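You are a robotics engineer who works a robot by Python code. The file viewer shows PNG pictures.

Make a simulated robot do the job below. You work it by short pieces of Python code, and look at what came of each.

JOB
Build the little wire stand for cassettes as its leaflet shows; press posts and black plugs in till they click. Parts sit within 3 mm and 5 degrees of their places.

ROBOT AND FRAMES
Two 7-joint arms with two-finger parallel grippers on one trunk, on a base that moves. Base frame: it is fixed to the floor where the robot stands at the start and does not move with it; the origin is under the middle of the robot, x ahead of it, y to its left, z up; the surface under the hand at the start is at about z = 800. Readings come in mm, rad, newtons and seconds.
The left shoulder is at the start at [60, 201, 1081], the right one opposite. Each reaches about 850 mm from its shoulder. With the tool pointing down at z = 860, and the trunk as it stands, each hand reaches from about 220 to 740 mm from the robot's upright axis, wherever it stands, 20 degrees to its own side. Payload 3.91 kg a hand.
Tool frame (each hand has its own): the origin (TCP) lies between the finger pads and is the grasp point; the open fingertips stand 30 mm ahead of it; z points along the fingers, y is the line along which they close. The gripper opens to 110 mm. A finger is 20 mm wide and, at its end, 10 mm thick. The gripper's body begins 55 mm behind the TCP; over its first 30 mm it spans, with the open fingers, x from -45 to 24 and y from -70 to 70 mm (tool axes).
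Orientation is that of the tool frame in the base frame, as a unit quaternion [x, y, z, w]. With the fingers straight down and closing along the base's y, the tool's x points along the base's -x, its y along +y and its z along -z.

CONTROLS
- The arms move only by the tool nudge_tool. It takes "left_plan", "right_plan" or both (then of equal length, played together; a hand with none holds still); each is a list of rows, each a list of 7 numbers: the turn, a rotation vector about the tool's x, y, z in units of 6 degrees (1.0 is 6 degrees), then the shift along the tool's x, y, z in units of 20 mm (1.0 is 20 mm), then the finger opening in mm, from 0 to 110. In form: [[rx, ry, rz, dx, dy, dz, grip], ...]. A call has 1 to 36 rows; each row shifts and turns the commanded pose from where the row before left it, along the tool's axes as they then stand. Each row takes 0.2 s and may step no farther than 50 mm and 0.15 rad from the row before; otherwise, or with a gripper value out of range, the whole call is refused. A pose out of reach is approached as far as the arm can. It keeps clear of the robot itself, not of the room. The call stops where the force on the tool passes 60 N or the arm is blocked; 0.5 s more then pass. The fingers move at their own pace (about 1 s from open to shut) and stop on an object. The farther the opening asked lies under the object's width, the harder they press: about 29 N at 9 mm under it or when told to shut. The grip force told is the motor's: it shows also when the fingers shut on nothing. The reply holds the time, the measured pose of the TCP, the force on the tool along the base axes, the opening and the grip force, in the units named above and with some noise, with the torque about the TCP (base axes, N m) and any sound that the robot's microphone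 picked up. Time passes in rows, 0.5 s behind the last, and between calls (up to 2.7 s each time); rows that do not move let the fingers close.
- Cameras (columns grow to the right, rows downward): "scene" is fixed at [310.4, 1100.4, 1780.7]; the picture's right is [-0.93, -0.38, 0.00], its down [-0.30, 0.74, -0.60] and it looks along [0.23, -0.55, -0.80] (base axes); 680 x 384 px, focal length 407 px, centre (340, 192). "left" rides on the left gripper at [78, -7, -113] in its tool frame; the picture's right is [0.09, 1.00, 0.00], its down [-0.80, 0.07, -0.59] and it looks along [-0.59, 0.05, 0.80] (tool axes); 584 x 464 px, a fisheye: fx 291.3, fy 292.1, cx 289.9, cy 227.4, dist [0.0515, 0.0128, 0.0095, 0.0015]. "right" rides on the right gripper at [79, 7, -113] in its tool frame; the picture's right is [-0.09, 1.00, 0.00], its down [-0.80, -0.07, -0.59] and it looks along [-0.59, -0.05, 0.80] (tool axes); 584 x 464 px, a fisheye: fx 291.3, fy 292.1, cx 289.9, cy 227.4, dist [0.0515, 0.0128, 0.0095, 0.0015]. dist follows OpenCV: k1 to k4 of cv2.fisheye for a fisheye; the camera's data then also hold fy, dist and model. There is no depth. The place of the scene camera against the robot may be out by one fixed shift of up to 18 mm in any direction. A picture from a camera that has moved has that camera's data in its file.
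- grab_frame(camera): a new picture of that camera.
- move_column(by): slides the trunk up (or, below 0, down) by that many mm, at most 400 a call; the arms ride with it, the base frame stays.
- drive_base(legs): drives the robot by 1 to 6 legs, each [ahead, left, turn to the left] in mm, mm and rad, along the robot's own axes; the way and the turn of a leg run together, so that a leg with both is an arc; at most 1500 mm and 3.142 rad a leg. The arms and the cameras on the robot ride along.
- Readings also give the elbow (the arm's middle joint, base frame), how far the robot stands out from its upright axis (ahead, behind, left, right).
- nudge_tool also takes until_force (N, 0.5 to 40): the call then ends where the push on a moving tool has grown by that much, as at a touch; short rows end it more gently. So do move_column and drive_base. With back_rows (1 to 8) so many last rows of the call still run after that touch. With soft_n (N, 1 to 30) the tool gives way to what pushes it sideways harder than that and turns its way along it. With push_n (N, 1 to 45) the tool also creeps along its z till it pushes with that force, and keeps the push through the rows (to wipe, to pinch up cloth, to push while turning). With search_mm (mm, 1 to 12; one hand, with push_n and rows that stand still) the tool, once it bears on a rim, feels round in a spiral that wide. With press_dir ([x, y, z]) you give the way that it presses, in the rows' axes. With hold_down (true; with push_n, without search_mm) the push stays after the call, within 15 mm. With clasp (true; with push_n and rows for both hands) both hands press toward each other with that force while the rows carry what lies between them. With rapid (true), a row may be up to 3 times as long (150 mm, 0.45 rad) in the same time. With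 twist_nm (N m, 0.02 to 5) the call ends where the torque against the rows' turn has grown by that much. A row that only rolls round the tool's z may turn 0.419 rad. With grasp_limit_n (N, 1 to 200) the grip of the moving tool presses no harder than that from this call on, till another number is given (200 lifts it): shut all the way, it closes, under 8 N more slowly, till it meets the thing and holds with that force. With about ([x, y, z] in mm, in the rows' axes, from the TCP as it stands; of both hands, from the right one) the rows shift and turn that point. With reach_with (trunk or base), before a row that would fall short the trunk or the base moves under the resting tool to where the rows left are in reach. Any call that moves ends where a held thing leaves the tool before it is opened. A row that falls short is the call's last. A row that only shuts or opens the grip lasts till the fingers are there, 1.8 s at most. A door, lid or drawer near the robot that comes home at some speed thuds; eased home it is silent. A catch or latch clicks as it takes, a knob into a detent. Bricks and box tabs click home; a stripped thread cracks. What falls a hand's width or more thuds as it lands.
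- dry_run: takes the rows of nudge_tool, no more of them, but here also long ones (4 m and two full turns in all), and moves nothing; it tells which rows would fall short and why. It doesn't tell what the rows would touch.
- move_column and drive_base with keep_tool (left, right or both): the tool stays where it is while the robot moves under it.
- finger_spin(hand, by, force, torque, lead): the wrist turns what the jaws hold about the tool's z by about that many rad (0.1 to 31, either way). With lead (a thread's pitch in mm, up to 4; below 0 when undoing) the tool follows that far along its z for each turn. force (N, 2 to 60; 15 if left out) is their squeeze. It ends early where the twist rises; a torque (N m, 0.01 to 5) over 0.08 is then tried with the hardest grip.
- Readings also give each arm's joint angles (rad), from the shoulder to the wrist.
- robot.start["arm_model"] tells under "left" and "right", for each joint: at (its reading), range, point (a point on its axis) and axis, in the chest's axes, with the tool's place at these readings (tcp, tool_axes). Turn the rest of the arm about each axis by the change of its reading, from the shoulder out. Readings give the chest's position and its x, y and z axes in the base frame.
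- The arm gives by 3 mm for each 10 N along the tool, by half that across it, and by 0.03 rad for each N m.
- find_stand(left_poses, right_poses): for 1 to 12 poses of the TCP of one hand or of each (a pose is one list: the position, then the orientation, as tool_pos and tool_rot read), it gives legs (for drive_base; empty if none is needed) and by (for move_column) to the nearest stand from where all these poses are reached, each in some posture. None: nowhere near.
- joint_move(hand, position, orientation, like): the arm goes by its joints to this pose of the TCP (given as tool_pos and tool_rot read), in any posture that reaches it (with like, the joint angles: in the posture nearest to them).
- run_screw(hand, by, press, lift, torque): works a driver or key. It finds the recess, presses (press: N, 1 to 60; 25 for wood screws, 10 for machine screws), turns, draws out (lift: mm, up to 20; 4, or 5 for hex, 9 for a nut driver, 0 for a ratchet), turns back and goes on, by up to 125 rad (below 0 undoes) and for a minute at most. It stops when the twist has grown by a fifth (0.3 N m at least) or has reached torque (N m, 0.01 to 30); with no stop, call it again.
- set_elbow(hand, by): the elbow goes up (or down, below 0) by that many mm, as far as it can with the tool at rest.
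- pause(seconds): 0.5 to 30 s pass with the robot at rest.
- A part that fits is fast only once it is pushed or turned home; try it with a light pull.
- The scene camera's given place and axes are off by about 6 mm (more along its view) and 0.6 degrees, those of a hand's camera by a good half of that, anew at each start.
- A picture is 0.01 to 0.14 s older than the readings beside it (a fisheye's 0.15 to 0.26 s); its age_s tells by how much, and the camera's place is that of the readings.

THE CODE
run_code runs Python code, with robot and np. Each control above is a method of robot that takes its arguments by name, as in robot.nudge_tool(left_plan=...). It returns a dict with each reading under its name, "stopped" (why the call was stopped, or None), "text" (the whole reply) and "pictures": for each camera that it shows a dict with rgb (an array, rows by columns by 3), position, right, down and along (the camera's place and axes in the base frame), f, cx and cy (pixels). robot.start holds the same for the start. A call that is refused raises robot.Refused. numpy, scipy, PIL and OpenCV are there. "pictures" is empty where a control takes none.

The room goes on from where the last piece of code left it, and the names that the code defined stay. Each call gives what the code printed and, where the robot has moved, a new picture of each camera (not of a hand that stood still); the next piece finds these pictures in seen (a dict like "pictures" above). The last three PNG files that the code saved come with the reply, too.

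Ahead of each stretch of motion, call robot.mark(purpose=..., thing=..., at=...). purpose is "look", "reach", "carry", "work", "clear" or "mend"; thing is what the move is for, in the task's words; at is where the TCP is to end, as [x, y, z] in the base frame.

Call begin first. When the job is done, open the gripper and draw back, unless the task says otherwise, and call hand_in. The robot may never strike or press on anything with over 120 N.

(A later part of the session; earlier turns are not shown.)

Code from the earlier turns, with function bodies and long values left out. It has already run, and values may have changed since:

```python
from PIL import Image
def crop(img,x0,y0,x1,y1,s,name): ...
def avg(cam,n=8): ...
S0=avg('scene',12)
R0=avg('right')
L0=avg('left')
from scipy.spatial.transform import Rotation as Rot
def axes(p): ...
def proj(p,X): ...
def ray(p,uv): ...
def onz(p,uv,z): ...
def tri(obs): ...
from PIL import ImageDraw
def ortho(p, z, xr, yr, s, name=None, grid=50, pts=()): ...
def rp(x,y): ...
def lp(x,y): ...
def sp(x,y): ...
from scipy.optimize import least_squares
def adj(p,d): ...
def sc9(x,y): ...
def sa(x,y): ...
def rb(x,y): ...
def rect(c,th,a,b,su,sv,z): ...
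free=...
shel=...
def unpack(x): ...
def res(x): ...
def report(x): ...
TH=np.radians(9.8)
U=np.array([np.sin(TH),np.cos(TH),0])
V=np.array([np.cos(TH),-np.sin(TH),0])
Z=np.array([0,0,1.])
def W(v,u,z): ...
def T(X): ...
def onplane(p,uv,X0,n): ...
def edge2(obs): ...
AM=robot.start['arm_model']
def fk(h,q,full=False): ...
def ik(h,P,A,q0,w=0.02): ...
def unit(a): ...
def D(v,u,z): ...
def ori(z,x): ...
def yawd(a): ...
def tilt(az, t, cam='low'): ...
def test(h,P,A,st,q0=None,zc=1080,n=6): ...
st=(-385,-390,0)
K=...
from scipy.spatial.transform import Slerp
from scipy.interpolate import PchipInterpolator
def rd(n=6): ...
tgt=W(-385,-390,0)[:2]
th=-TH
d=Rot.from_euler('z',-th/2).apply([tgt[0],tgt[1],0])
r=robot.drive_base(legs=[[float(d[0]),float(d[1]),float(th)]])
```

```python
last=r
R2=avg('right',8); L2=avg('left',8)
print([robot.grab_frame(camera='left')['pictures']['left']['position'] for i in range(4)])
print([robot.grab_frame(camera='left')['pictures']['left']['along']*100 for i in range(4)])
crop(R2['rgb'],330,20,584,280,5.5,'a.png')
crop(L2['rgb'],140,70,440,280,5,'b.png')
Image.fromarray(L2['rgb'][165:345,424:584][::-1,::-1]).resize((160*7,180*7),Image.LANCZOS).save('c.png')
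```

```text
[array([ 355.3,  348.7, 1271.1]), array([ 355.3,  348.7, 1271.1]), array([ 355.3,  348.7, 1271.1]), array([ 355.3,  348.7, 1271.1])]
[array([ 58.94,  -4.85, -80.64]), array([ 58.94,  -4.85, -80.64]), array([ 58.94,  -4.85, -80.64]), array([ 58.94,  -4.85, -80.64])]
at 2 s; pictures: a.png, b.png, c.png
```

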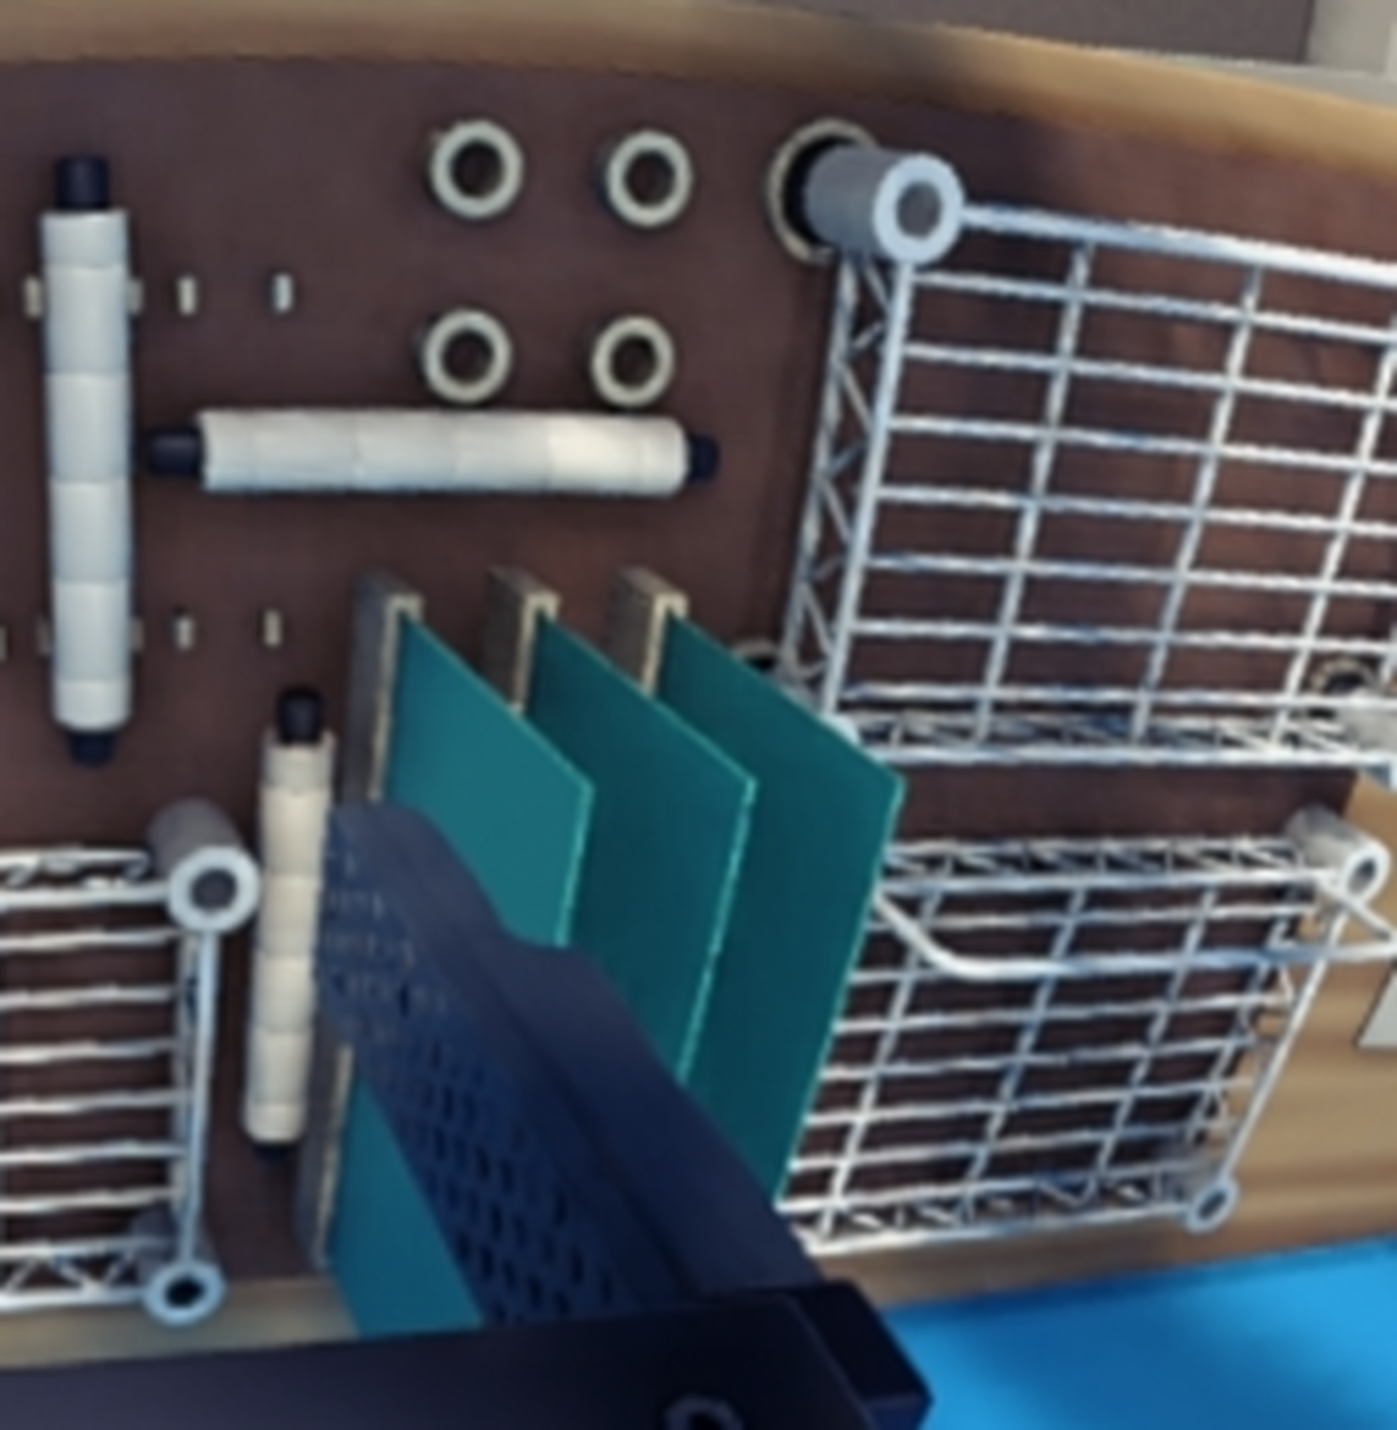

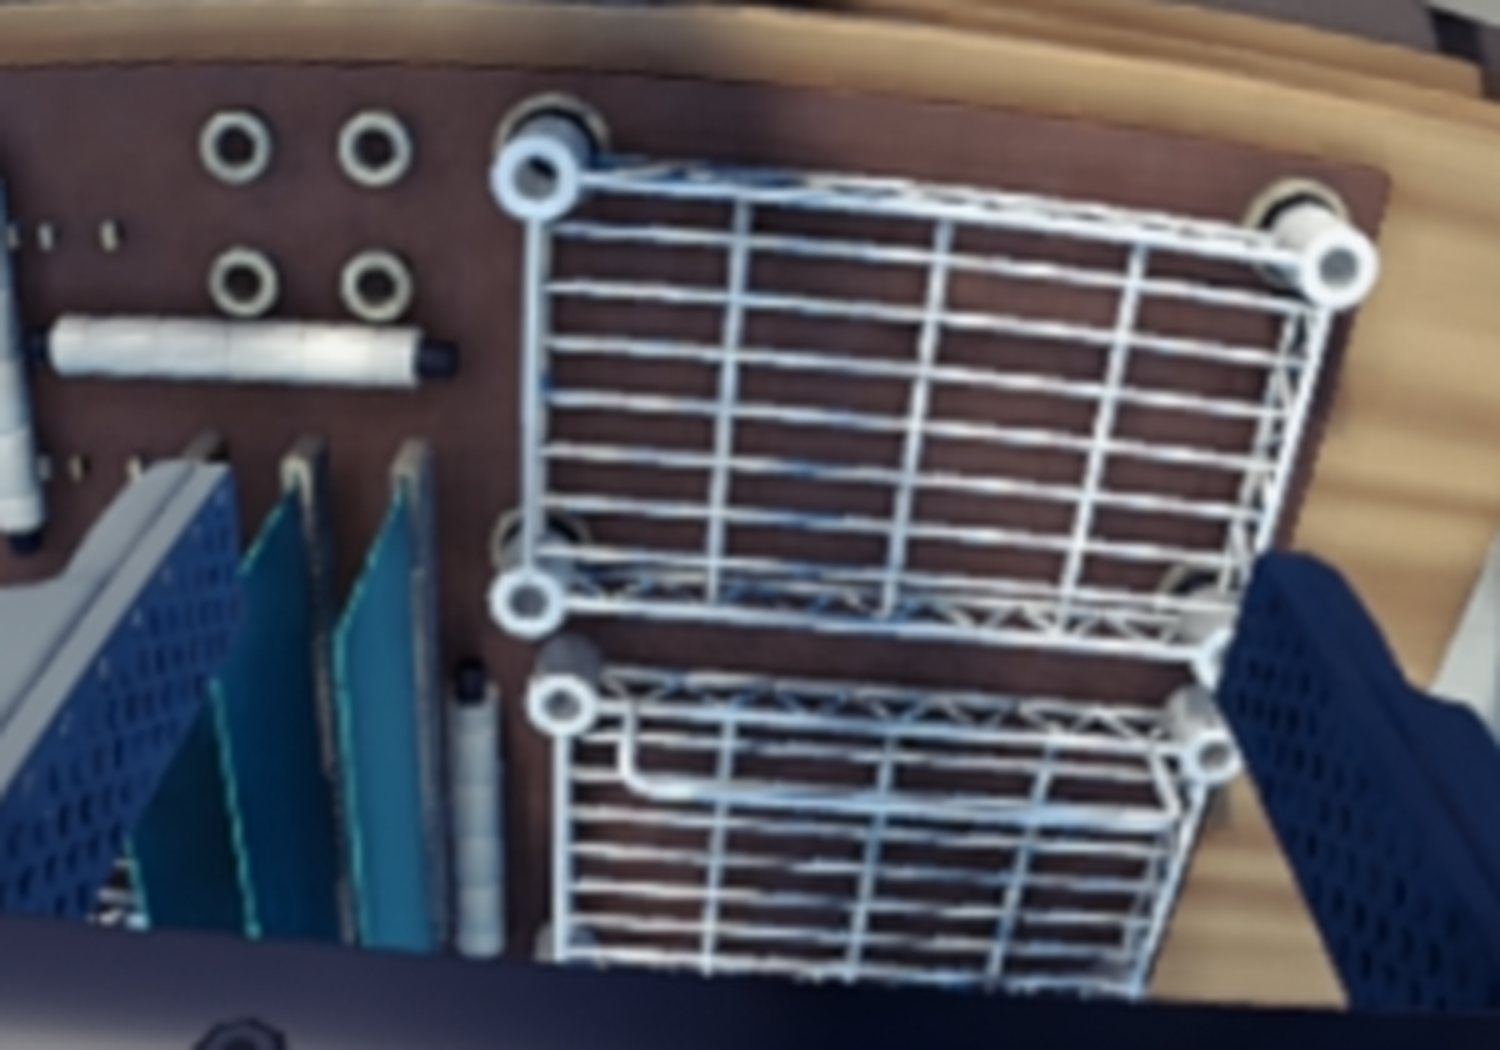

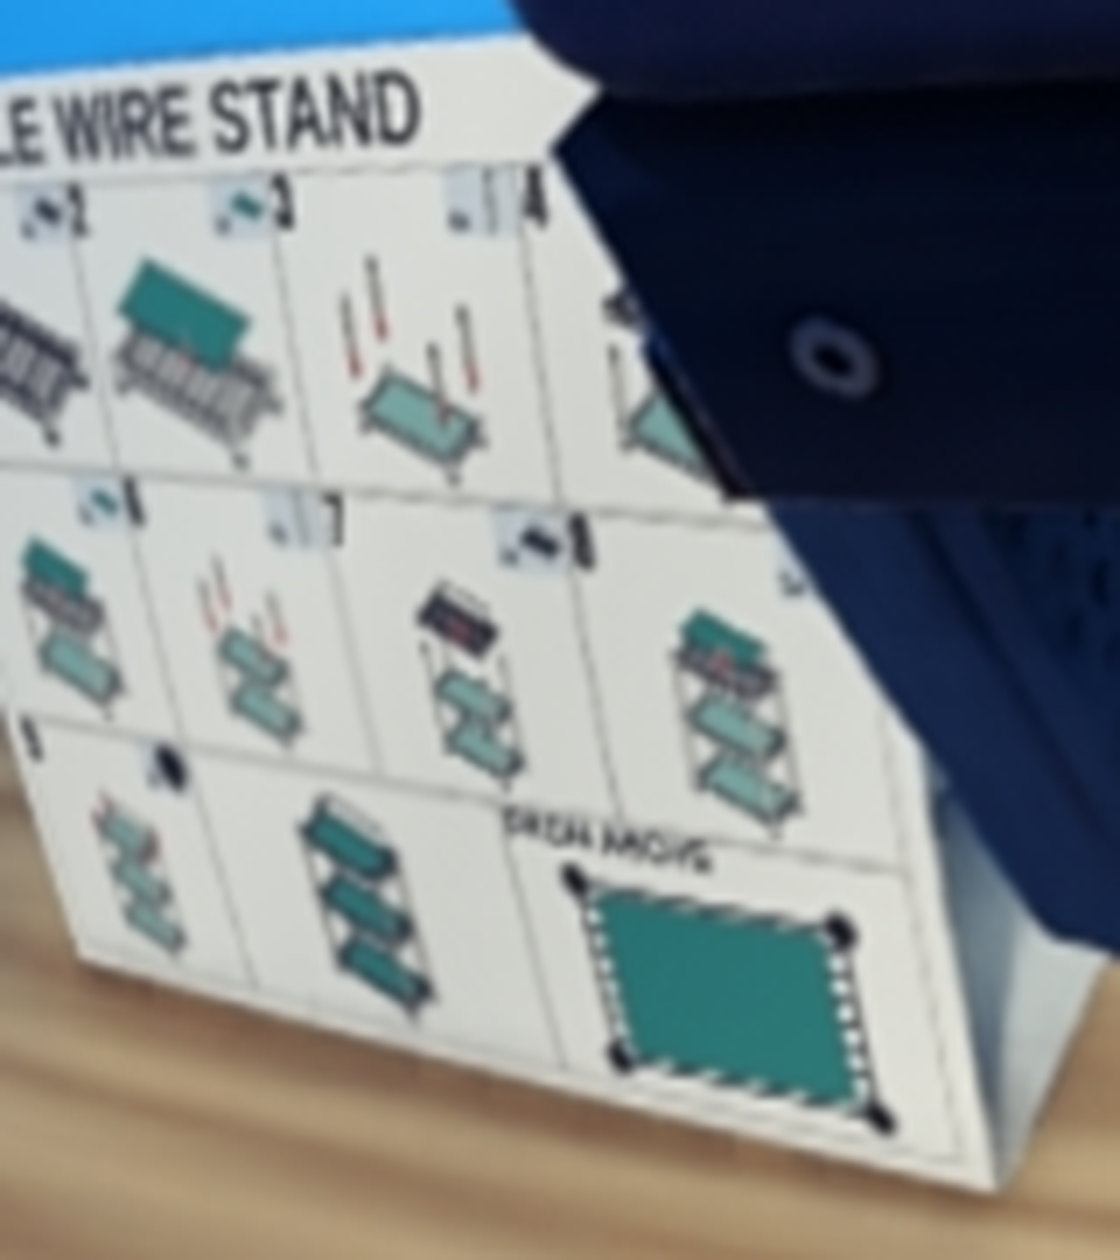

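```python
PIC={'S0':S0,'R0':R0,'L0':L0,'R2':R2,'L2':L2}
def r2(x,y): return (330+x/5.5-.5,20+y/5.5-.5)
def l2(x,y): return (140+x/5-.5,70+y/5-.5)
OBS=[]
for n,o in free.items():
    if n=='tab': continue
    for c,uv in o: OBS.append((c+'0',n,uv,1. if 'plug' in n else .3))
for k,o in shel.items():
    for c,uv in o: OBS.append((c+'0',k,uv,.3))
for n,uv in [('ring1',(475,170)),('ring2',(647,179)),('ring3',(465,356)),('ring4',(632,361)),(('b',-1,-1),(918,207)),(('m',1,-1),(211,888)),(('m',1,1),(183,1292)),(('t',1,-1),(1360,871)),(('t',1,1),(1211,1204)),
  ('m1n',(593,788)),('m2n',(756,781)),('m3n',(905,776)),('s1n',(405,598)),('s2n',(543,596)),('s3n',(672,596)),('x1',(1072,292)),('x2',(1033,502)),('x3',(995,693)),('x4',(1204,512))]: OBS.append(('R2',n,r2(*uv),.3))
for n,uv in [('ring1',(235,148)),('ring2',(374,149)),('ring3',(243,283)),('ring4',(376,286)),(('b',-1,-1),(535,175)),(('b',1,-1),(1338,265)),(('b',-1,1),(528,601)),(('t',-1,-1),(562,704)),(('t',1,-1),(1212,753)),
  ('m2n',(213,683)),('m3n',(335,636)),('s2n',(295,463)),('s3n',(403,465)),('x1',(738,244)),('x2',(728,410)),('x3',(716,566)),('x4',(917,425))]: OBS.append(('L2',n,l2(*uv),.3))
for n,uv in [('m1n',sc9(1197,28)),('m2n',sc9(1152,92)),('m3n',sc9(1093,160)),('m3f',sp(345,243)),('m2f',sp(376,209)),('m1f',sp(408,176))]: OBS.append(('S0',n,uv,.4))
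def camfix(p,m,d=np.zeros(6)):
    # m: mount error in camera axes; d: error of the reading in base axes
    A=axes(p); q=dict(p); q['position']=p['position']+m[:3]@A+d[:3]
    A2=Rot.from_rotvec(m[3:]).as_matrix().T@A@Rot.from_rotvec(d[3:]).as_matrix().T
    q['right'],q['down'],q['along']=A2; return q
def BA(init=None):
    fn=sorted({o[1] for o in OBS if isinstance(o[1],str)}); pn=[k for k in PIC if k[0]!='S']
    def un(x):
        M={'S':x[0:6],'R':x[6:12],'L':x[12:18]}; sh={'b':x[18:22],'m':x[22:26],'t':x[26:30]}
        d={k:x[30+6*i:36+6*i] for i,k in enumerate(pn)}; o=30+6*len(pn)
        F={k:x[o+3*i:o+3*i+3] for i,k in enumerate(fn)}
        C={k:camfix(p,M[k[0]],d.get(k,np.zeros(6))) for k,p in PIC.items()}
        return M,sh,d,F,C
    def lm(n,sh,F):
        if isinstance(n,str): return F[n]
        s_=sh[n[0]]; return rect(s_[:2],s_[2],240,140,n[1],n[2],s_[3])
    def f(x):
        M,sh,d,F,C=un(x); r=[(proj(C[c],lm(n,sh,F))-uv)/sg for c,n,uv,sg in OBS]
        r+=[M['S']/[12,12,12,.008,.008,.008],M['R']/[2.5,2.5,2.5,.005,.005,.005],M['L']/[2.5,2.5,2.5,.005,.005,.005]]
        r+=[v/[.6,.6,.6,.002,.002,.002] for v in d.values()]
        r.append([(sh['m'][3]-sh['t'][3])/.3]+[(F['ring1'][2]-F['ring'+i][2])/.3 for i in '234']+[(F['plug1'][2]-F['plug'+i][2])/.3 for i in '234'])
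        r.append([(F['m%dn'%i]-F['m%df'%i])@U/.5 for i in (1,2,3)])
        return np.concatenate(r)
    X0=[]
    for n in fn:
        ob=[(PIC[c],uv) for c,m,uv,sg in OBS if m==n]
        X0.append(tri(ob)[0] if len(ob)>1 else onz(*ob[0],920))
    x0=np.r_[np.zeros(18),529,384,TH,853,636,-44,TH,840,715,362,TH,840,np.zeros(6*len(pn)),np.concatenate(X0)]
    s=least_squares(f,x0,loss='soft_l1',x_scale='jac'); M,sh,d,F,C=un(s.x)
    for c,n,uv,sg in OBS:
        e=proj(C[c],lm(n,sh,F))-uv
        if np.abs(e).max()>2.5*sg: print('res',c,n,e)
    print('cost',s.cost)
    for k in M: print(k,M[k]*[1,1,1,57.3,57.3,57.3])
    for k in sh: print(k,T(np.r_[sh[k][:2],sh[k][3]]),np.degrees(sh[k][2]).round(2))
    return M,sh,d,F,C
MNT,sh,dd,F,CC=BA()
for k in F: print(k,T(F[k]))
for k in dd: print(k,dd[k]*[1,1,1,57.3,57.3,57.3])
```

```text
res L2 m2n [-0.1  -9.93]
res S0 m2n [-1.08 -0.02]
cost 62.823378279681044
S [ 4.62 -6.87 -1.39  0.15  0.49 -0.18]
R [-1.42  0.56  1.24  0.08  0.16  0.11]
L [ 0.35  0.31 -0.22  0.13 -0.02 -0.13]
b [  0.48   1.15 851.5 ] 9.54
m [ 181.27 -403.59  838.26] 9.4
t [188.38  12.13 838.22] 9.53
corner [ -90.02 -549.37  808.32]
m1f [ 244.94 -233.37  936.12]
m1n [  39.4  -233.37  937.69]
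m2f [ 245.11 -195.76  935.18]
m2n [  39.3  -195.76  936.83]
m3f [ 245.12 -160.02  932.93]
m3n [  37.58 -160.02  937.69]
plug1 [ -57.93 -496.63  824.77]
plug2 [ -65.03 -409.03  824.77]
plug3 [ -12.15 -409.49  824.77]
plug4 [  51.76 -386.48  824.76]
ring1 [ -67.78 -219.38  818.55]
ring2 [ -68.1  -174.07  818.58]
ring3 [ -23.12 -219.24  818.47]
ring4 [ -23.2  -173.92  818.53]
s1n [161.27 -84.39 438.67]
s2n [  33.69 -199.72  834.88]
s3n [  33.25 -162.83  834.56]
x1 [-51.65 -59.53 840.92]
x2 [  3.09 -57.95 840.15]
x3 [ 56.73 -57.48 842.74]
x4 [  1.05   1.31 843.74]
R0 [ 1.2   0.16 -0.03  0.06 -0.13  0.08]
L0 [-0.09  0.16 -0.02 -0.    0.05  0.25]
R2 [-0.98 -0.15 -0.   -0.01  0.18 -0.08]
L2 [ 0.07 -0.15  0.04 -0.02 -0.03 -0.15]
at 2 s; pictures: none, as the robot has not moved
```

```python
def pose(h,r=None):
    r=r or last
    return np.array(r[h+'_tool_pos'],float),Rot.from_quat(r[h+'_tool_rot']).as_matrix()
def path(P0,A0,g0,wps,vmax=44.,wmax=.135,ease=True,nmin=1):
    # wps: list of (P,A,grip); smooth curve through them; returns poses per row
    Ps=[P0]+[np.asarray(w[0],float) for w in wps]; As=[A0]+[w[1] for w in wps]; gs=[g0]+[w[2] for w in wps]
    c=[max(np.linalg.norm(Ps[i+1]-Ps[i])/vmax,Rot.from_matrix(As[i].T@As[i+1]).magnitude()/wmax,1e-3) for i in range(len(wps))]
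    s=np.r_[0,np.cumsum(c)]
    B=np.array([V,U,Z]); pc=PchipInterpolator(s,np.array(Ps)@B.T)
    qs=Rot.from_matrix(np.array(As)); sl=Slerp(s,qs)
    ss=np.linspace(0,s[-1],600); PP=pc(ss)@B; RR=sl(ss)
    dc=np.maximum(np.linalg.norm(np.diff(PP,axis=0),axis=1)/vmax,(RR[:-1].inv()*RR[1:]).magnitude()/wmax)+1e-9
    cc=np.r_[0,np.cumsum(dc)]; tot=cc[-1]
    if ease:
        n=max(nmin,int(np.ceil(tot+1.0)))
        w=np.ones(n)
        if n>=3: w[0]=.6; w[-1]=.4
    else:
        n=max(nmin,int(np.ceil(tot))); w=np.ones(n)
    t=np.cumsum(w)/w.sum()*tot; si=np.clip(np.interp(t,cc,ss),0,s[-1])
    return [(pc(a)@B,sl(a).as_matrix(),float(np.interp(a,s,gs))) for a in si]
def rows_of(P,A,ps):
    out=[]
    for Pn,An,g in ps:
        out.append([float(a) for a in np.r_[Rot.from_matrix(A.T@An).as_rotvec()/np.radians(6),A.T@(Pn-P)/20,g]]); P,A=Pn,An
    return out
GR={'left':110.,'right':110.}
def show(r,h):
    P,A=pose(h,r)
    print(h,'t',r['time_s'],'stop',r['stopped'],'T',T(P).round(1),'z',(np.array([V,U,Z])@A[:,2]).round(3),'x',(np.array([V,U,Z])@A[:,0]).round(3),'F',(np.array([V,U,Z])@np.array(r[h+'_wrist_force'])).round(1),'w',r[h+'_width'],r[h+'_finger_force'],'q',np.round(r[h+'_joint angles'],2),'el',T(r[h+'_elbow']).round(0))
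    for l in r['text'].split('\n'):
        if not l.startswith(('time_s','left_','right_','trunk travel','robot x','stands out','chest ')): print('  >',l)
def plan(h,wps,**k):
    P,A=pose(h); return rows_of(P,A,path(P,A,GR[h],wps,**k))
def run(h,rows,**k):
    global last
    r=robot.nudge_tool(**{h+'_plan':rows},**k); last=r; GR[h]=rows[-1][6]; show(r,h); return r
def dry(h,rows):
    t=robot.dry_run(**{h+'_plan':rows})['text']; print('dry',len(rows),t); return t
def go(h,wps,vmax=44.,wmax=.135,ease=True,nmin=1,**k):
    r=run(h,plan(h,wps,vmax=vmax,wmax=wmax,ease=ease,nmin=nmin),**k)
    P,A=pose(h); print('  err',(np.array([V,U,Z])@(P-wps[-1][0])).round(1),np.degrees(np.array([V,U,Z])@Rot.from_matrix(A@wps[-1][1].T).as_rotvec()).round(2)); return r
def mark(p,t,X): robot.mark(purpose=p,thing=t,at=[float(a) for a in X])
TH=np.radians(9.53); O=np.r_[sh['b'][:2],0]
U=np.array([np.sin(TH),np.cos(TH),0]); V=np.array([np.cos(TH),-np.sin(TH),0])
for k in F: print(k,T(F[k]))
wp=[(W(70,-161,1050),tilt(0,0),100)]
dry('left',plan('left',wp))
mark('reach','mat',W(141,-161,958))
go('left',wp)
L3=avg('left',6)
crop(L3['rgb'],150,20,560,280,3.6,'a.png')
```

```text
corner [ -93.1  -550.09  808.32]
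m1f [ 243.36 -235.67  936.12]
m1n [  37.82 -234.7   937.69]
m2f [ 243.7  -198.07  935.18]
m2n [  37.89 -197.1   936.83]
m3f [ 243.88 -162.33  932.93]
m3n [  36.34 -161.35  937.69]
plug1 [ -60.75 -497.5   824.77]
plug2 [ -67.44 -409.87  824.77]
plug3 [ -14.56 -410.58  824.77]
plug4 [  49.45 -387.87  824.76]
ring1 [ -69.3  -220.21  818.55]
ring2 [ -69.4  -174.9   818.58]
ring3 [ -24.64 -220.28  818.47]
ring4 [ -24.5  -174.96  818.53]
s1n [160.38 -86.3  438.67]
s2n [  32.27 -201.03  834.88]
s3n [  32.   -164.14  834.56]
x1 [-52.41 -60.44 840.92]
x2 [  2.33 -59.11 840.15]
x3 [ 55.97 -58.9  842.74]
x4 [  0.57   0.16 843.74]
dry 6 every row is in reach
left t 4.3 stop None T [  67.6 -161.9 1051.1] z [-0.  0. -1.] x [-1.  0.  0.] F [-0.7 -0.   0.3] w 99.9 0.2 q [ 0.23  0.38  0.41  1.69 -0.53  1.22  0.38] el [-204.  -57. 1366.]
  > left joints allow a turn about the tool's z of: [3.84, -2.793]
  err [-2.4 -0.9  1.1] [ 0.1   0.24 -0.11]
at 4 s; pictures: scene, left, a.png
```

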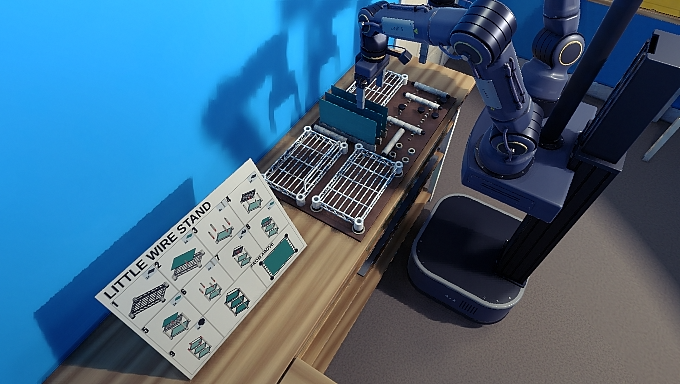

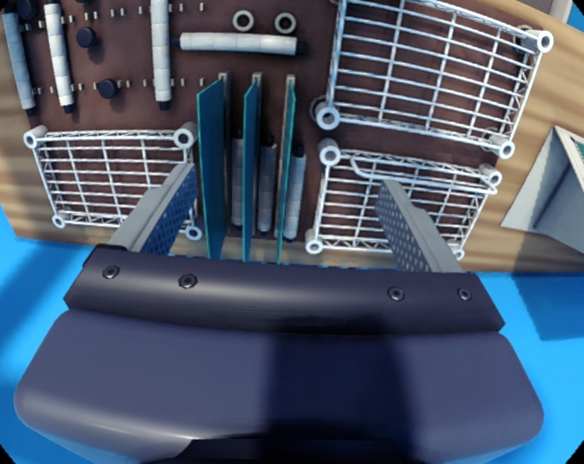

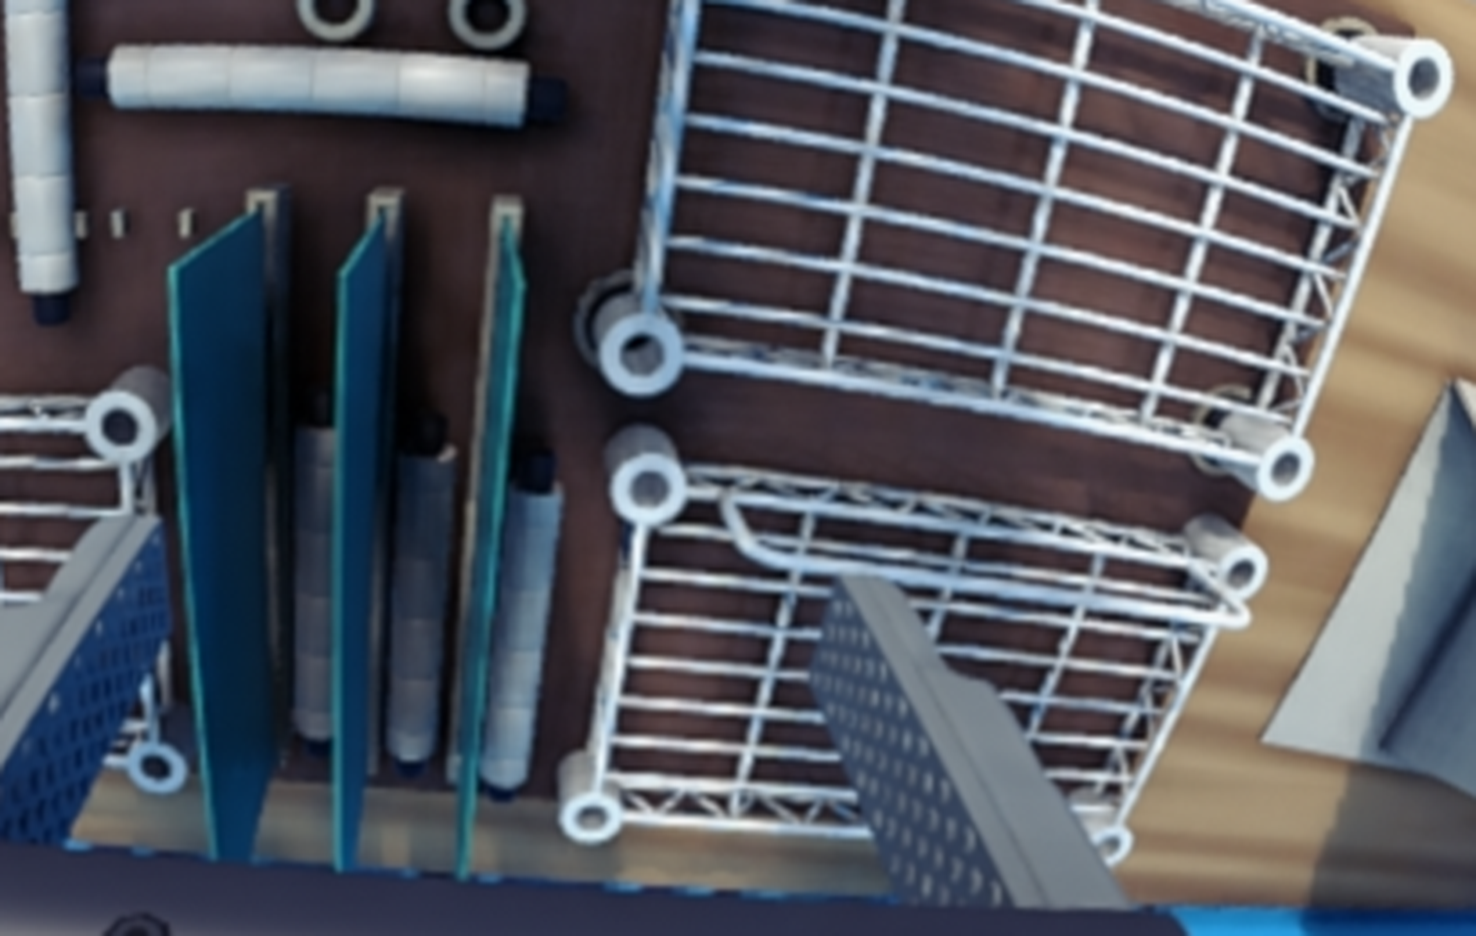

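```python
from scipy.ndimage import map_coordinates
from scipy.optimize import minimize
def gray(p):
    if 'g' not in p: p['g']=p['rgb'].astype(float).mean(2)
    return p['g']
def samp(p,X):
    uv=proj(p,X); return map_coordinates(gray(p),[uv[...,1],uv[...,0]],order=1,mode='nearest')
ANG=np.linspace(0,2*np.pi,48,endpoint=False); CIR=np.stack([np.cos(ANG),np.sin(ANG),0*ANG],1)
def ringscore(p,X,ri,ro,e,cir=CIR):
    a=samp(p,X+cir*(ri+e))-samp(p,X+cir*(ri-e)); b=samp(p,X+cir*(ro-e))-samp(p,X+cir*(ro+e))
    return np.tanh(a/60).mean()+np.tanh(b/60).mean()
def findring(p,X,ri=6.6,ro=12.5,rng=4):
    e=max(.8,np.linalg.norm(X-p['position'])/p['f']*1.0)
    g=np.arange(-rng,rng+.1,1.); best=max(((ringscore(p,X+[a,b,0],ri,ro,e),a,b) for a in g for b in g))
    s=minimize(lambda d:-ringscore(p,X+[d[0],d[1],0],ri,ro,e),best[1:],method='Nelder-Mead',options=dict(initial_simplex=np.array(best[1:])+[[0,0],[.5,0],[0,.5]],xatol=.02))
    Xn=X+[s.x[0],s.x[1],0]; return Xn,proj(p,Xn),-s.fun
def collar(k,su,sv): s_=sh[k]; return rect(s_[:2],s_[2],240,140,su,sv,s_[3])
c3=camfix(L3,MNT['L'])
for key in [('b',-1,1),('b',1,1),('b',1,-1),('t',-1,-1),('t',-1,1),('t',1,-1),('m',1,-1),('m',1,1),('m',-1,-1),('m',-1,1)]:
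    X,uv,sc_=findring(c3,collar(*key)); 
    rr=max((ringscore(c3,X,a,b,1),a,b) for a in np.arange(5.5,8,.25) for b in np.arange(11,14,.25))
    print(key,T(X),uv,round(sc_,2),rr[1:]); OBS.append(('L3',key,uv,.25))
PIC['L3']=L3
def l3(x,y): return (150+x/3.6-.5,20+y/3.6-.5)
OBS=[o for o in OBS if not(o[0]=='L2' and o[1]=='m2n')]
for n,uv in [('m1n',(172,268)),('m2n',(342,274)),('m3n',(521,282)),('s1n',(262,196)),('s2n',(383,200)),('s3n',(507,207)),('x2',(872,152)),('x3',(840,322)),('x4',(1058,188))]: OBS.append(('L3',n,l3(*uv),.4))
MNT,sh,dd,F,CC=BA()
for k in F: print(k,T(F[k]))
for k in dd: print(k,dd[k]*[1,1,1,57.3,57.3,57.3])
ortho(CC['L3'],817,(450,850),(80,330),3.5,'a.png')
```

```text
('b', -1, 1) [  69.02 -120.54  851.5 ] [327.98 118.11] 1.7 (np.float64(6.75), np.float64(12.75))
('b', 1, 1) [ 68.73 120.96 851.5 ] [506.74 149.64] 1.68 (np.float64(6.5), np.float64(12.75))
('b', 1, -1) [-72.05 120.88 851.5 ] [545.    41.17] 1.78 (np.float64(6.5), np.float64(12.75))
('t', -1, -1) [ 117.44 -109.53  838.22] [329.95 155.4 ] 1.76 (np.float64(6.75), np.float64(12.75))
('t', -1, 1) [ 259.21 -110.05  838.22] [313.86 246.72] 1.66 (np.float64(6.5), np.float64(13.0))
('t', 1, -1) [117.38 133.05 838.22] [494.32 178.86] 1.6 (np.float64(6.5), np.float64(12.5))
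('m', 1, -1) [ 107.61 -286.91  838.26] [182.94 138.08] 1.77 (np.float64(6.5), np.float64(12.75))
('m', 1, 1) [ 249.5  -287.5   838.26] [192.75 232.66] 1.61 (np.float64(6.25), np.float64(13.0))
('m', -1, -1) [ 107.5  -530.03  838.26] [ 29.53 139.89] 1.75 (np.float64(6.25), np.float64(13.0))
('m', -1, 1) [ 249.07 -530.87  838.26] [ 57.89 221.22] 1.69 (np.float64(6.25), np.float64(13.0))
res L2 x1 [-0.03 -0.88]
res L3 x3 [-0.03  1.38]
cost 51.38796245310813
S [ 4.38 -7.69 -2.76  0.15  0.5  -0.08]
R [-1.36 -0.28  0.74 -0.05  0.19  0.17]
L [ 0.55  1.81  0.5   0.27 -0.04 -0.1 ]
b [  0.09  -0.15 852.3 ] 9.6
m [ 177.81 -405.37  839.84] 9.63
t [187.8   10.19 839.87] 9.6
corner [ -93.87 -548.92  810.08]
m1f [ 242.24 -235.01  938.5 ]
m1n [  36.46 -235.01  939.36]
m2f [ 243.23 -198.31  936.71]
m2n [  36.27 -198.31  939.36]
m3f [ 242.43 -161.09  936.02]
m3n [  35.8  -161.09  938.66]
plug1 [ -61.46 -496.78  826.07]
plug2 [ -67.99 -409.39  826.07]
plug3 [ -15.24 -410.16  826.07]
plug4 [  48.69 -387.57  826.06]
ring1 [ -69.45 -220.1   819.63]
ring2 [ -69.5  -174.85  819.65]
ring3 [ -24.86 -220.16  819.55]
ring4 [ -24.68 -174.9   819.61]
s1n [  32.87 -237.63  834.87]
s2n [  32.31 -200.89  835.79]
s3n [  32.13 -164.03  835.59]
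x1 [-52.57 -60.47 841.92]
x2 [  1.68 -59.28 841.77]
x3 [ 54.98 -59.16 844.35]
x4 [ -0.22  -0.15 846.  ]
R0 [ 1.05  0.25 -0.09  0.06 -0.14  0.05]
L0 [-0.24  0.26  0.2  -0.02  0.03  0.19]
R2 [-1.53 -0.22  0.04 -0.    0.11 -0.05]
L2 [-0.28 -0.22  0.55 -0.04 -0.02 -0.13]
L3 [ 1.02 -0.04 -1.8   0.05  0.02 -0.  ]
at 4 s; pictures: a.png
```

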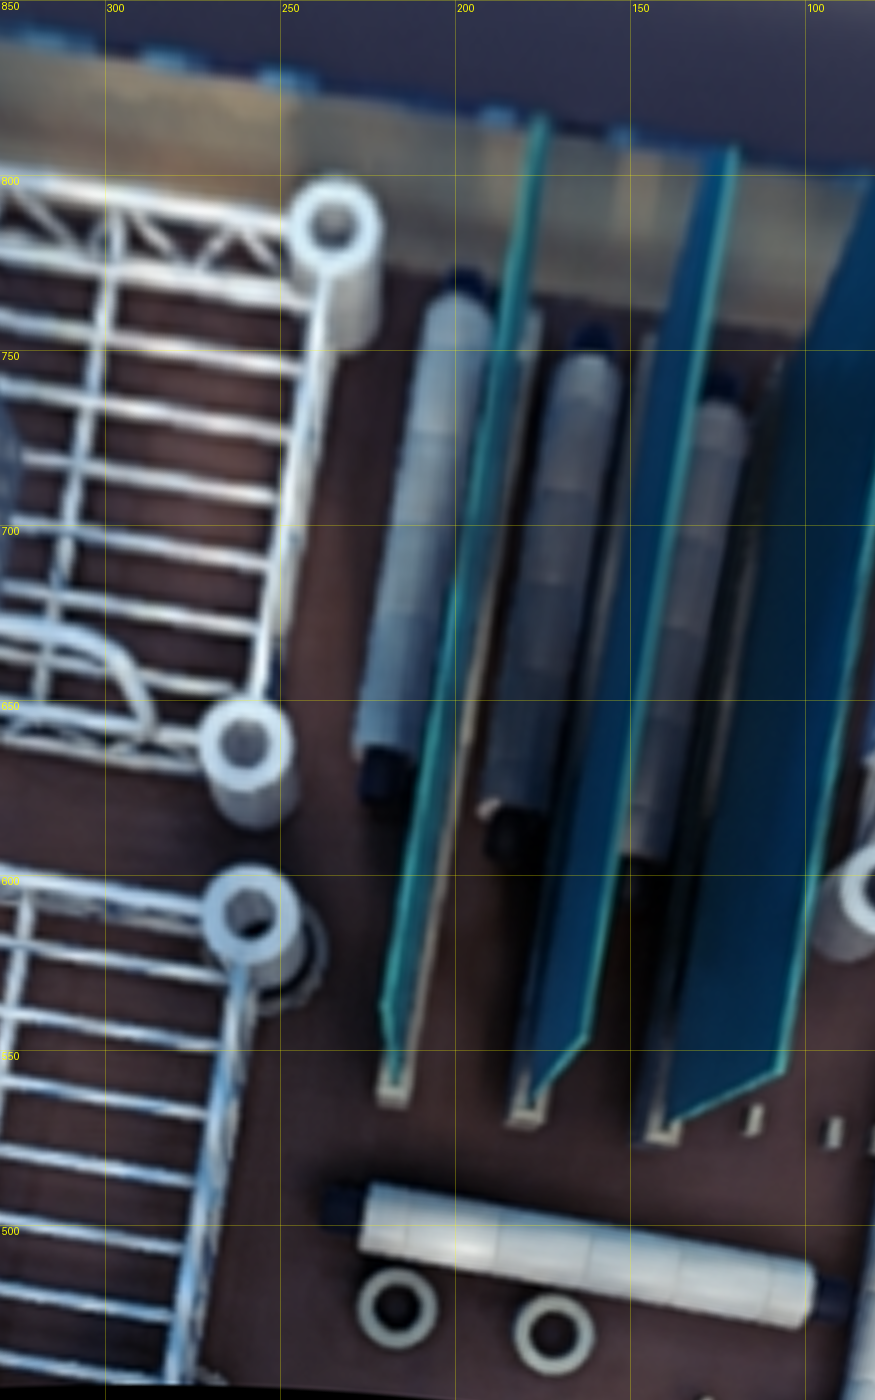

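```python
TH=np.radians(9.6); O=np.r_[sh['b'][:2],0]
U=np.array([np.sin(TH),np.cos(TH),0]); V=np.array([np.cos(TH),-np.sin(TH),0])
ZT=809.8
go('left',[(W(130,-161.3,1005),tilt(0,0),34),(W(139.5,-161.3,976),tilt(0,0),26)],vmax=34)
L4=avg('left',4); R4=avg('right',4)
def over(p,pts,box,s,name,lines=()):
    x0,y0,x1,y1=box
    I=Image.fromarray(p['rgb'][y0:y1,x0:x1]).resize((int((x1-x0)*s),int((y1-y0)*s)),Image.LANCZOS); d=ImageDraw.Draw(I)
    f=lambda X: tuple((proj(p,X)-[x0,y0]+.5)*s)
    for X in pts:
        u,v=f(X); d.line([(u-7,v),(u+7,v)],fill=(255,0,0)); d.line([(u,v-7),(u,v+7)],fill=(255,0,0))
    for L in lines: d.line([f(X) for X in L],fill=(255,255,0))
    I.save(name)
def tp(h,x,y,z): P,A=pose(h); return P+A@np.array([x,y,z],float)
w=last['left_width']/2
tips=[tp('left',x,y,30) for x in (-10,10) for y in (-w,w)]
over(camfix(L4,MNT['L']),tips+[F['m3n'],F['m3f'],W(139.5,-161.1,939.3)],(190,0,400,270),5,'a.png')
over(camfix(R4,MNT['R']),tips+[F['m3n'],F['m3f']],(400,100,584,290),6,'b.png')
```

```text
left t 5.8 stop None T [ 140.8 -162.3  976. ] z [ 0.  0. -1.] x [-1. -0. -0.] F [ 0.1  0.1 -0.5] w 26.3 0.0 q [ 0.2   0.66  0.34  1.5  -0.63  1.12  0.38] el [-123.  -58. 1318.]
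  > left joints allow a turn about the tool's z of: [3.665, -3.491]
  err [ 1.3 -1.   0. ] [ 0.13 -0.22  0.08]
at 6 s; pictures: scene, left, a.png, b.png
```

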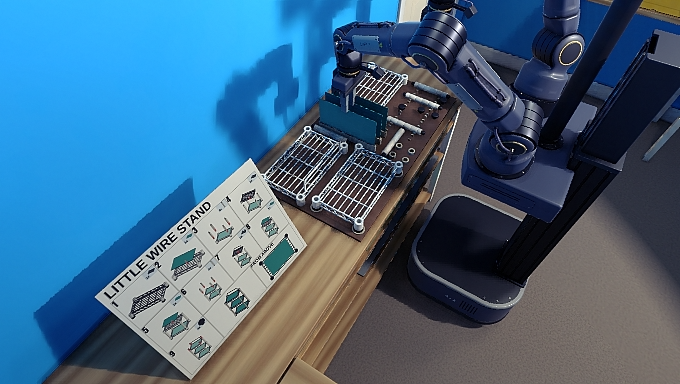

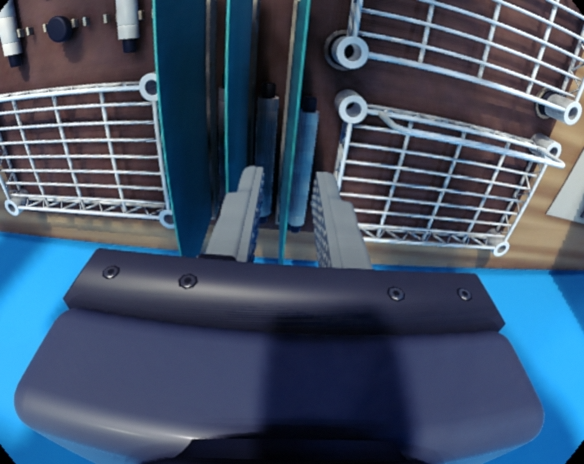

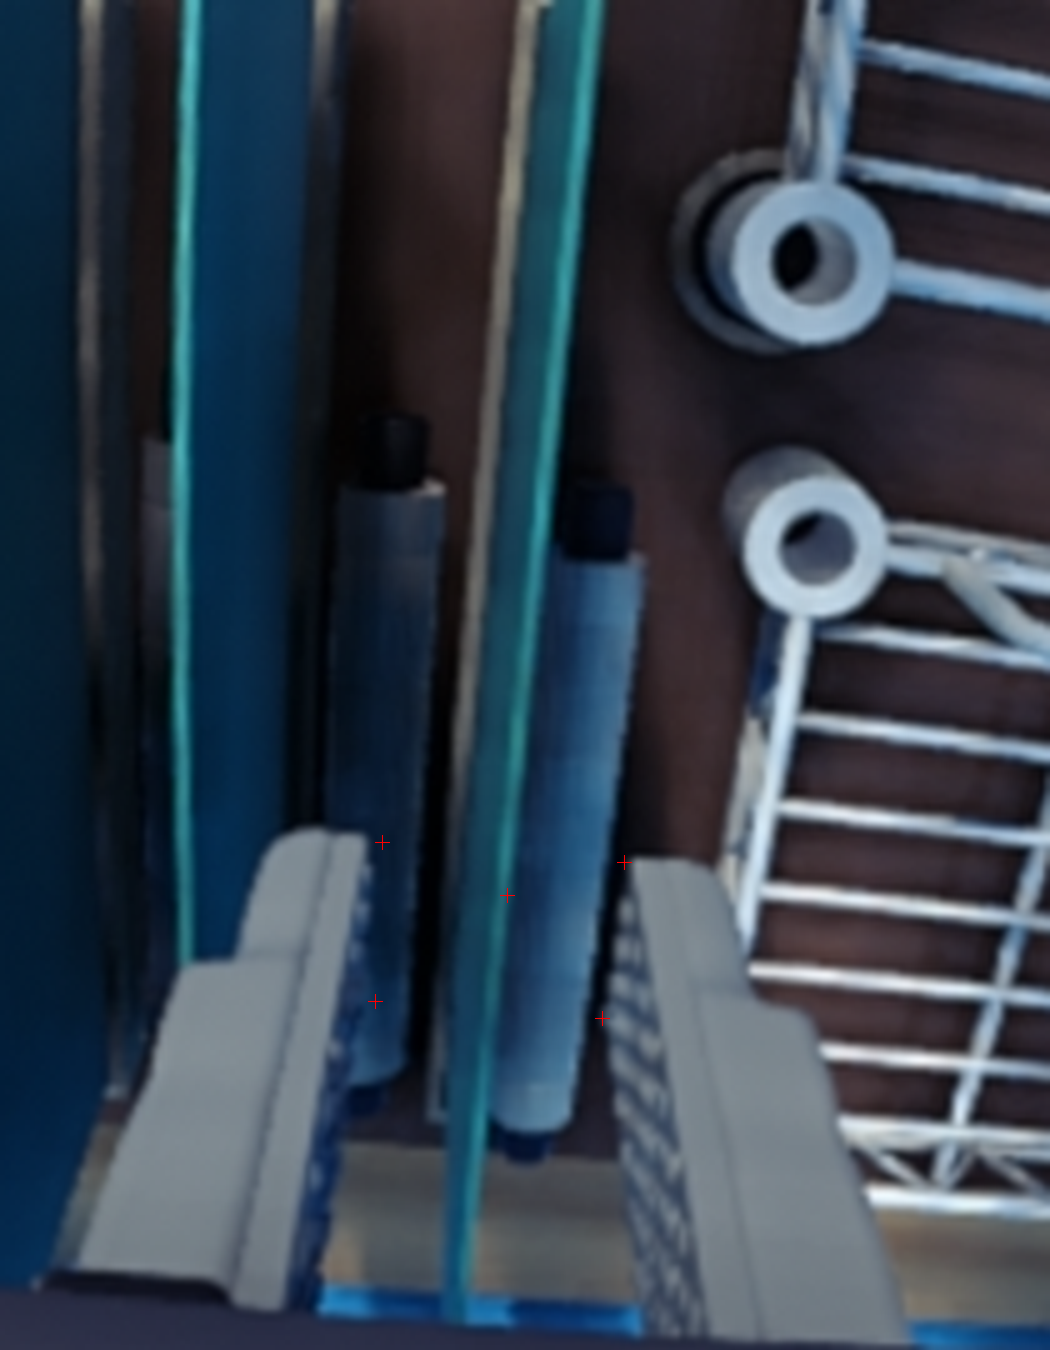

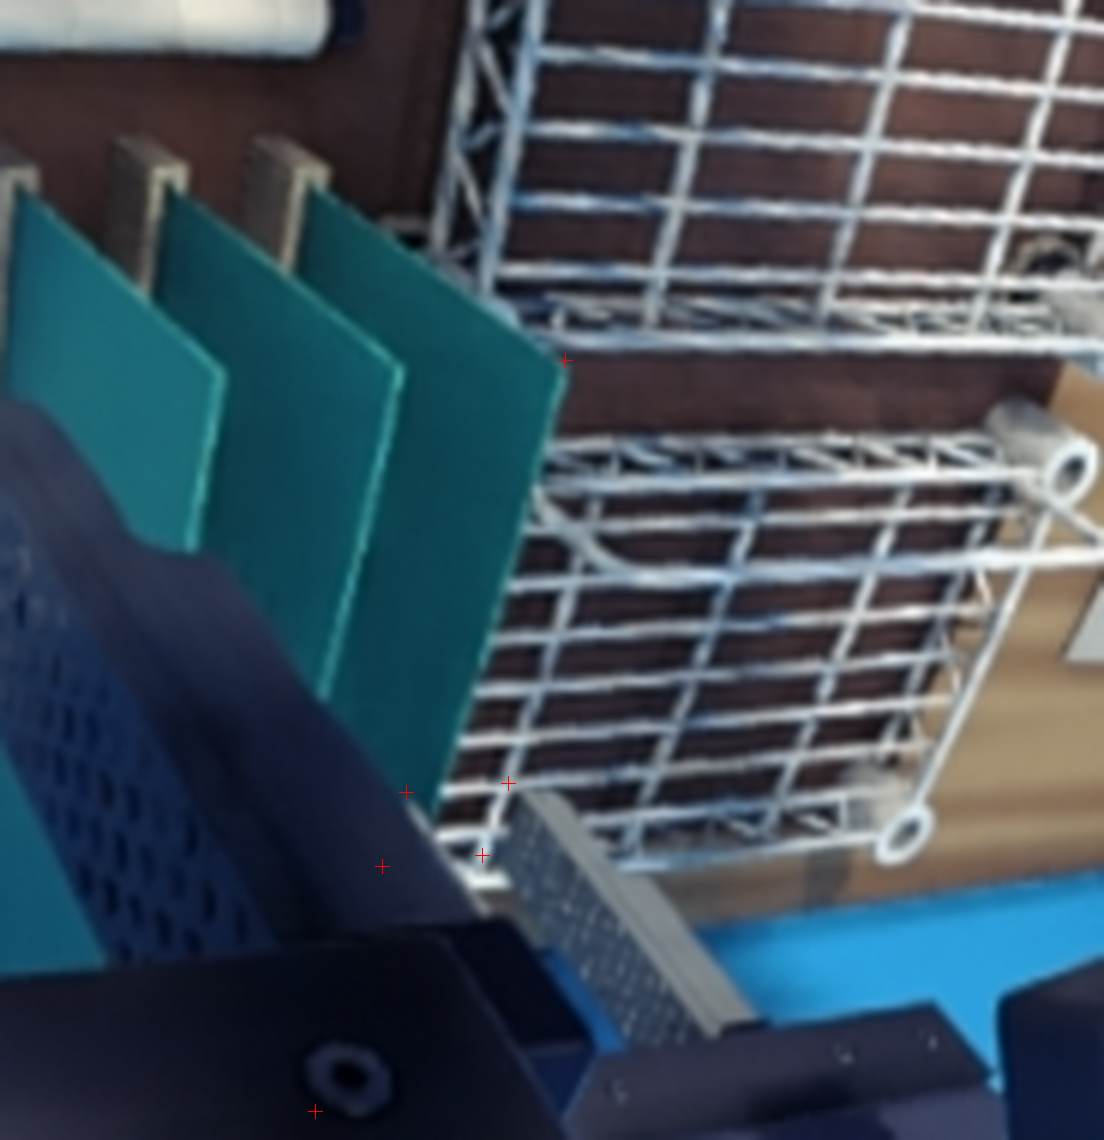

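```python
def addcollars(name,p,keys,sg=.3,minsc=1.3):
    PIC[name]=p; c=camfix(p,MNT[name[0]])
    for key in keys:
        X,uv,sc_=findring(c,collar(*key),6.6,12.75)
        print(key,T(X),round(sc_,2))
        if sc_>minsc: OBS.append((name,key,uv,sg))
addcollars('L4',L4,[('b',-1,1),('b',1,1),('t',-1,-1),('t',1,1),('m',-1,1)])
c4=camfix(L4,MNT['L']); print('slot3 far end',T(onz(c4,(190+435/5-.5,1122/5-.5),835.5)),'slot1 far',T(onz(c4,(190+115/5-.5,1100/5-.5),835.5)))
go('left',[(W(139.5,-161.3,960.5),tilt(0,0),26)],vmax=10)
run('left',[[0,0,0,0,0,0,0]])
Gm=pose('left')
```

```text
('b', -1, 1) [  69.27 -120.13  852.3 ] 1.66
('b', 1, 1) [ 68.89 120.76 852.3 ] 1.72
('t', -1, -1) [ 117.17 -109.28  839.87] 1.77
('t', 1, 1) [257.92 132.17 839.87] 1.62
('m', -1, 1) [ 247.63 -525.24  839.84] 1.73
slot3 far end [ 247.58 -166.59  835.5 ] slot1 far [ 247.8  -236.44  835.5 ]
left t 6.9 stop None T [ 139.1 -159.1  961.5] z [-0.   -0.01 -1.  ] x [-1.  0.  0.] F [1.1 0.2 0.1] w 26.3 0.1 q [ 0.23  0.68  0.36  1.51 -0.65  1.09  0.39] el [-115.  -49. 1311.]
  > left joints allow a turn about the tool's z of: [3.665, -3.491]
  err [-0.4  2.2  1. ] [-0.35  0.09 -0.04]
left t 7.6 stop None T [ 138.3 -160.4  961.3] z [-0.   -0.01 -1.  ] x [-1.  0.  0.] F [-0.3 -0.6  0.1] w 0.6 29.2 q [ 0.23  0.68  0.36  1.52 -0.65  1.09  0.4 ] el [-122.  -53. 1308.]
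  > left joints allow a turn about the tool's z of: [3.665, -3.491]
at 8 s; pictures: scene, left
```

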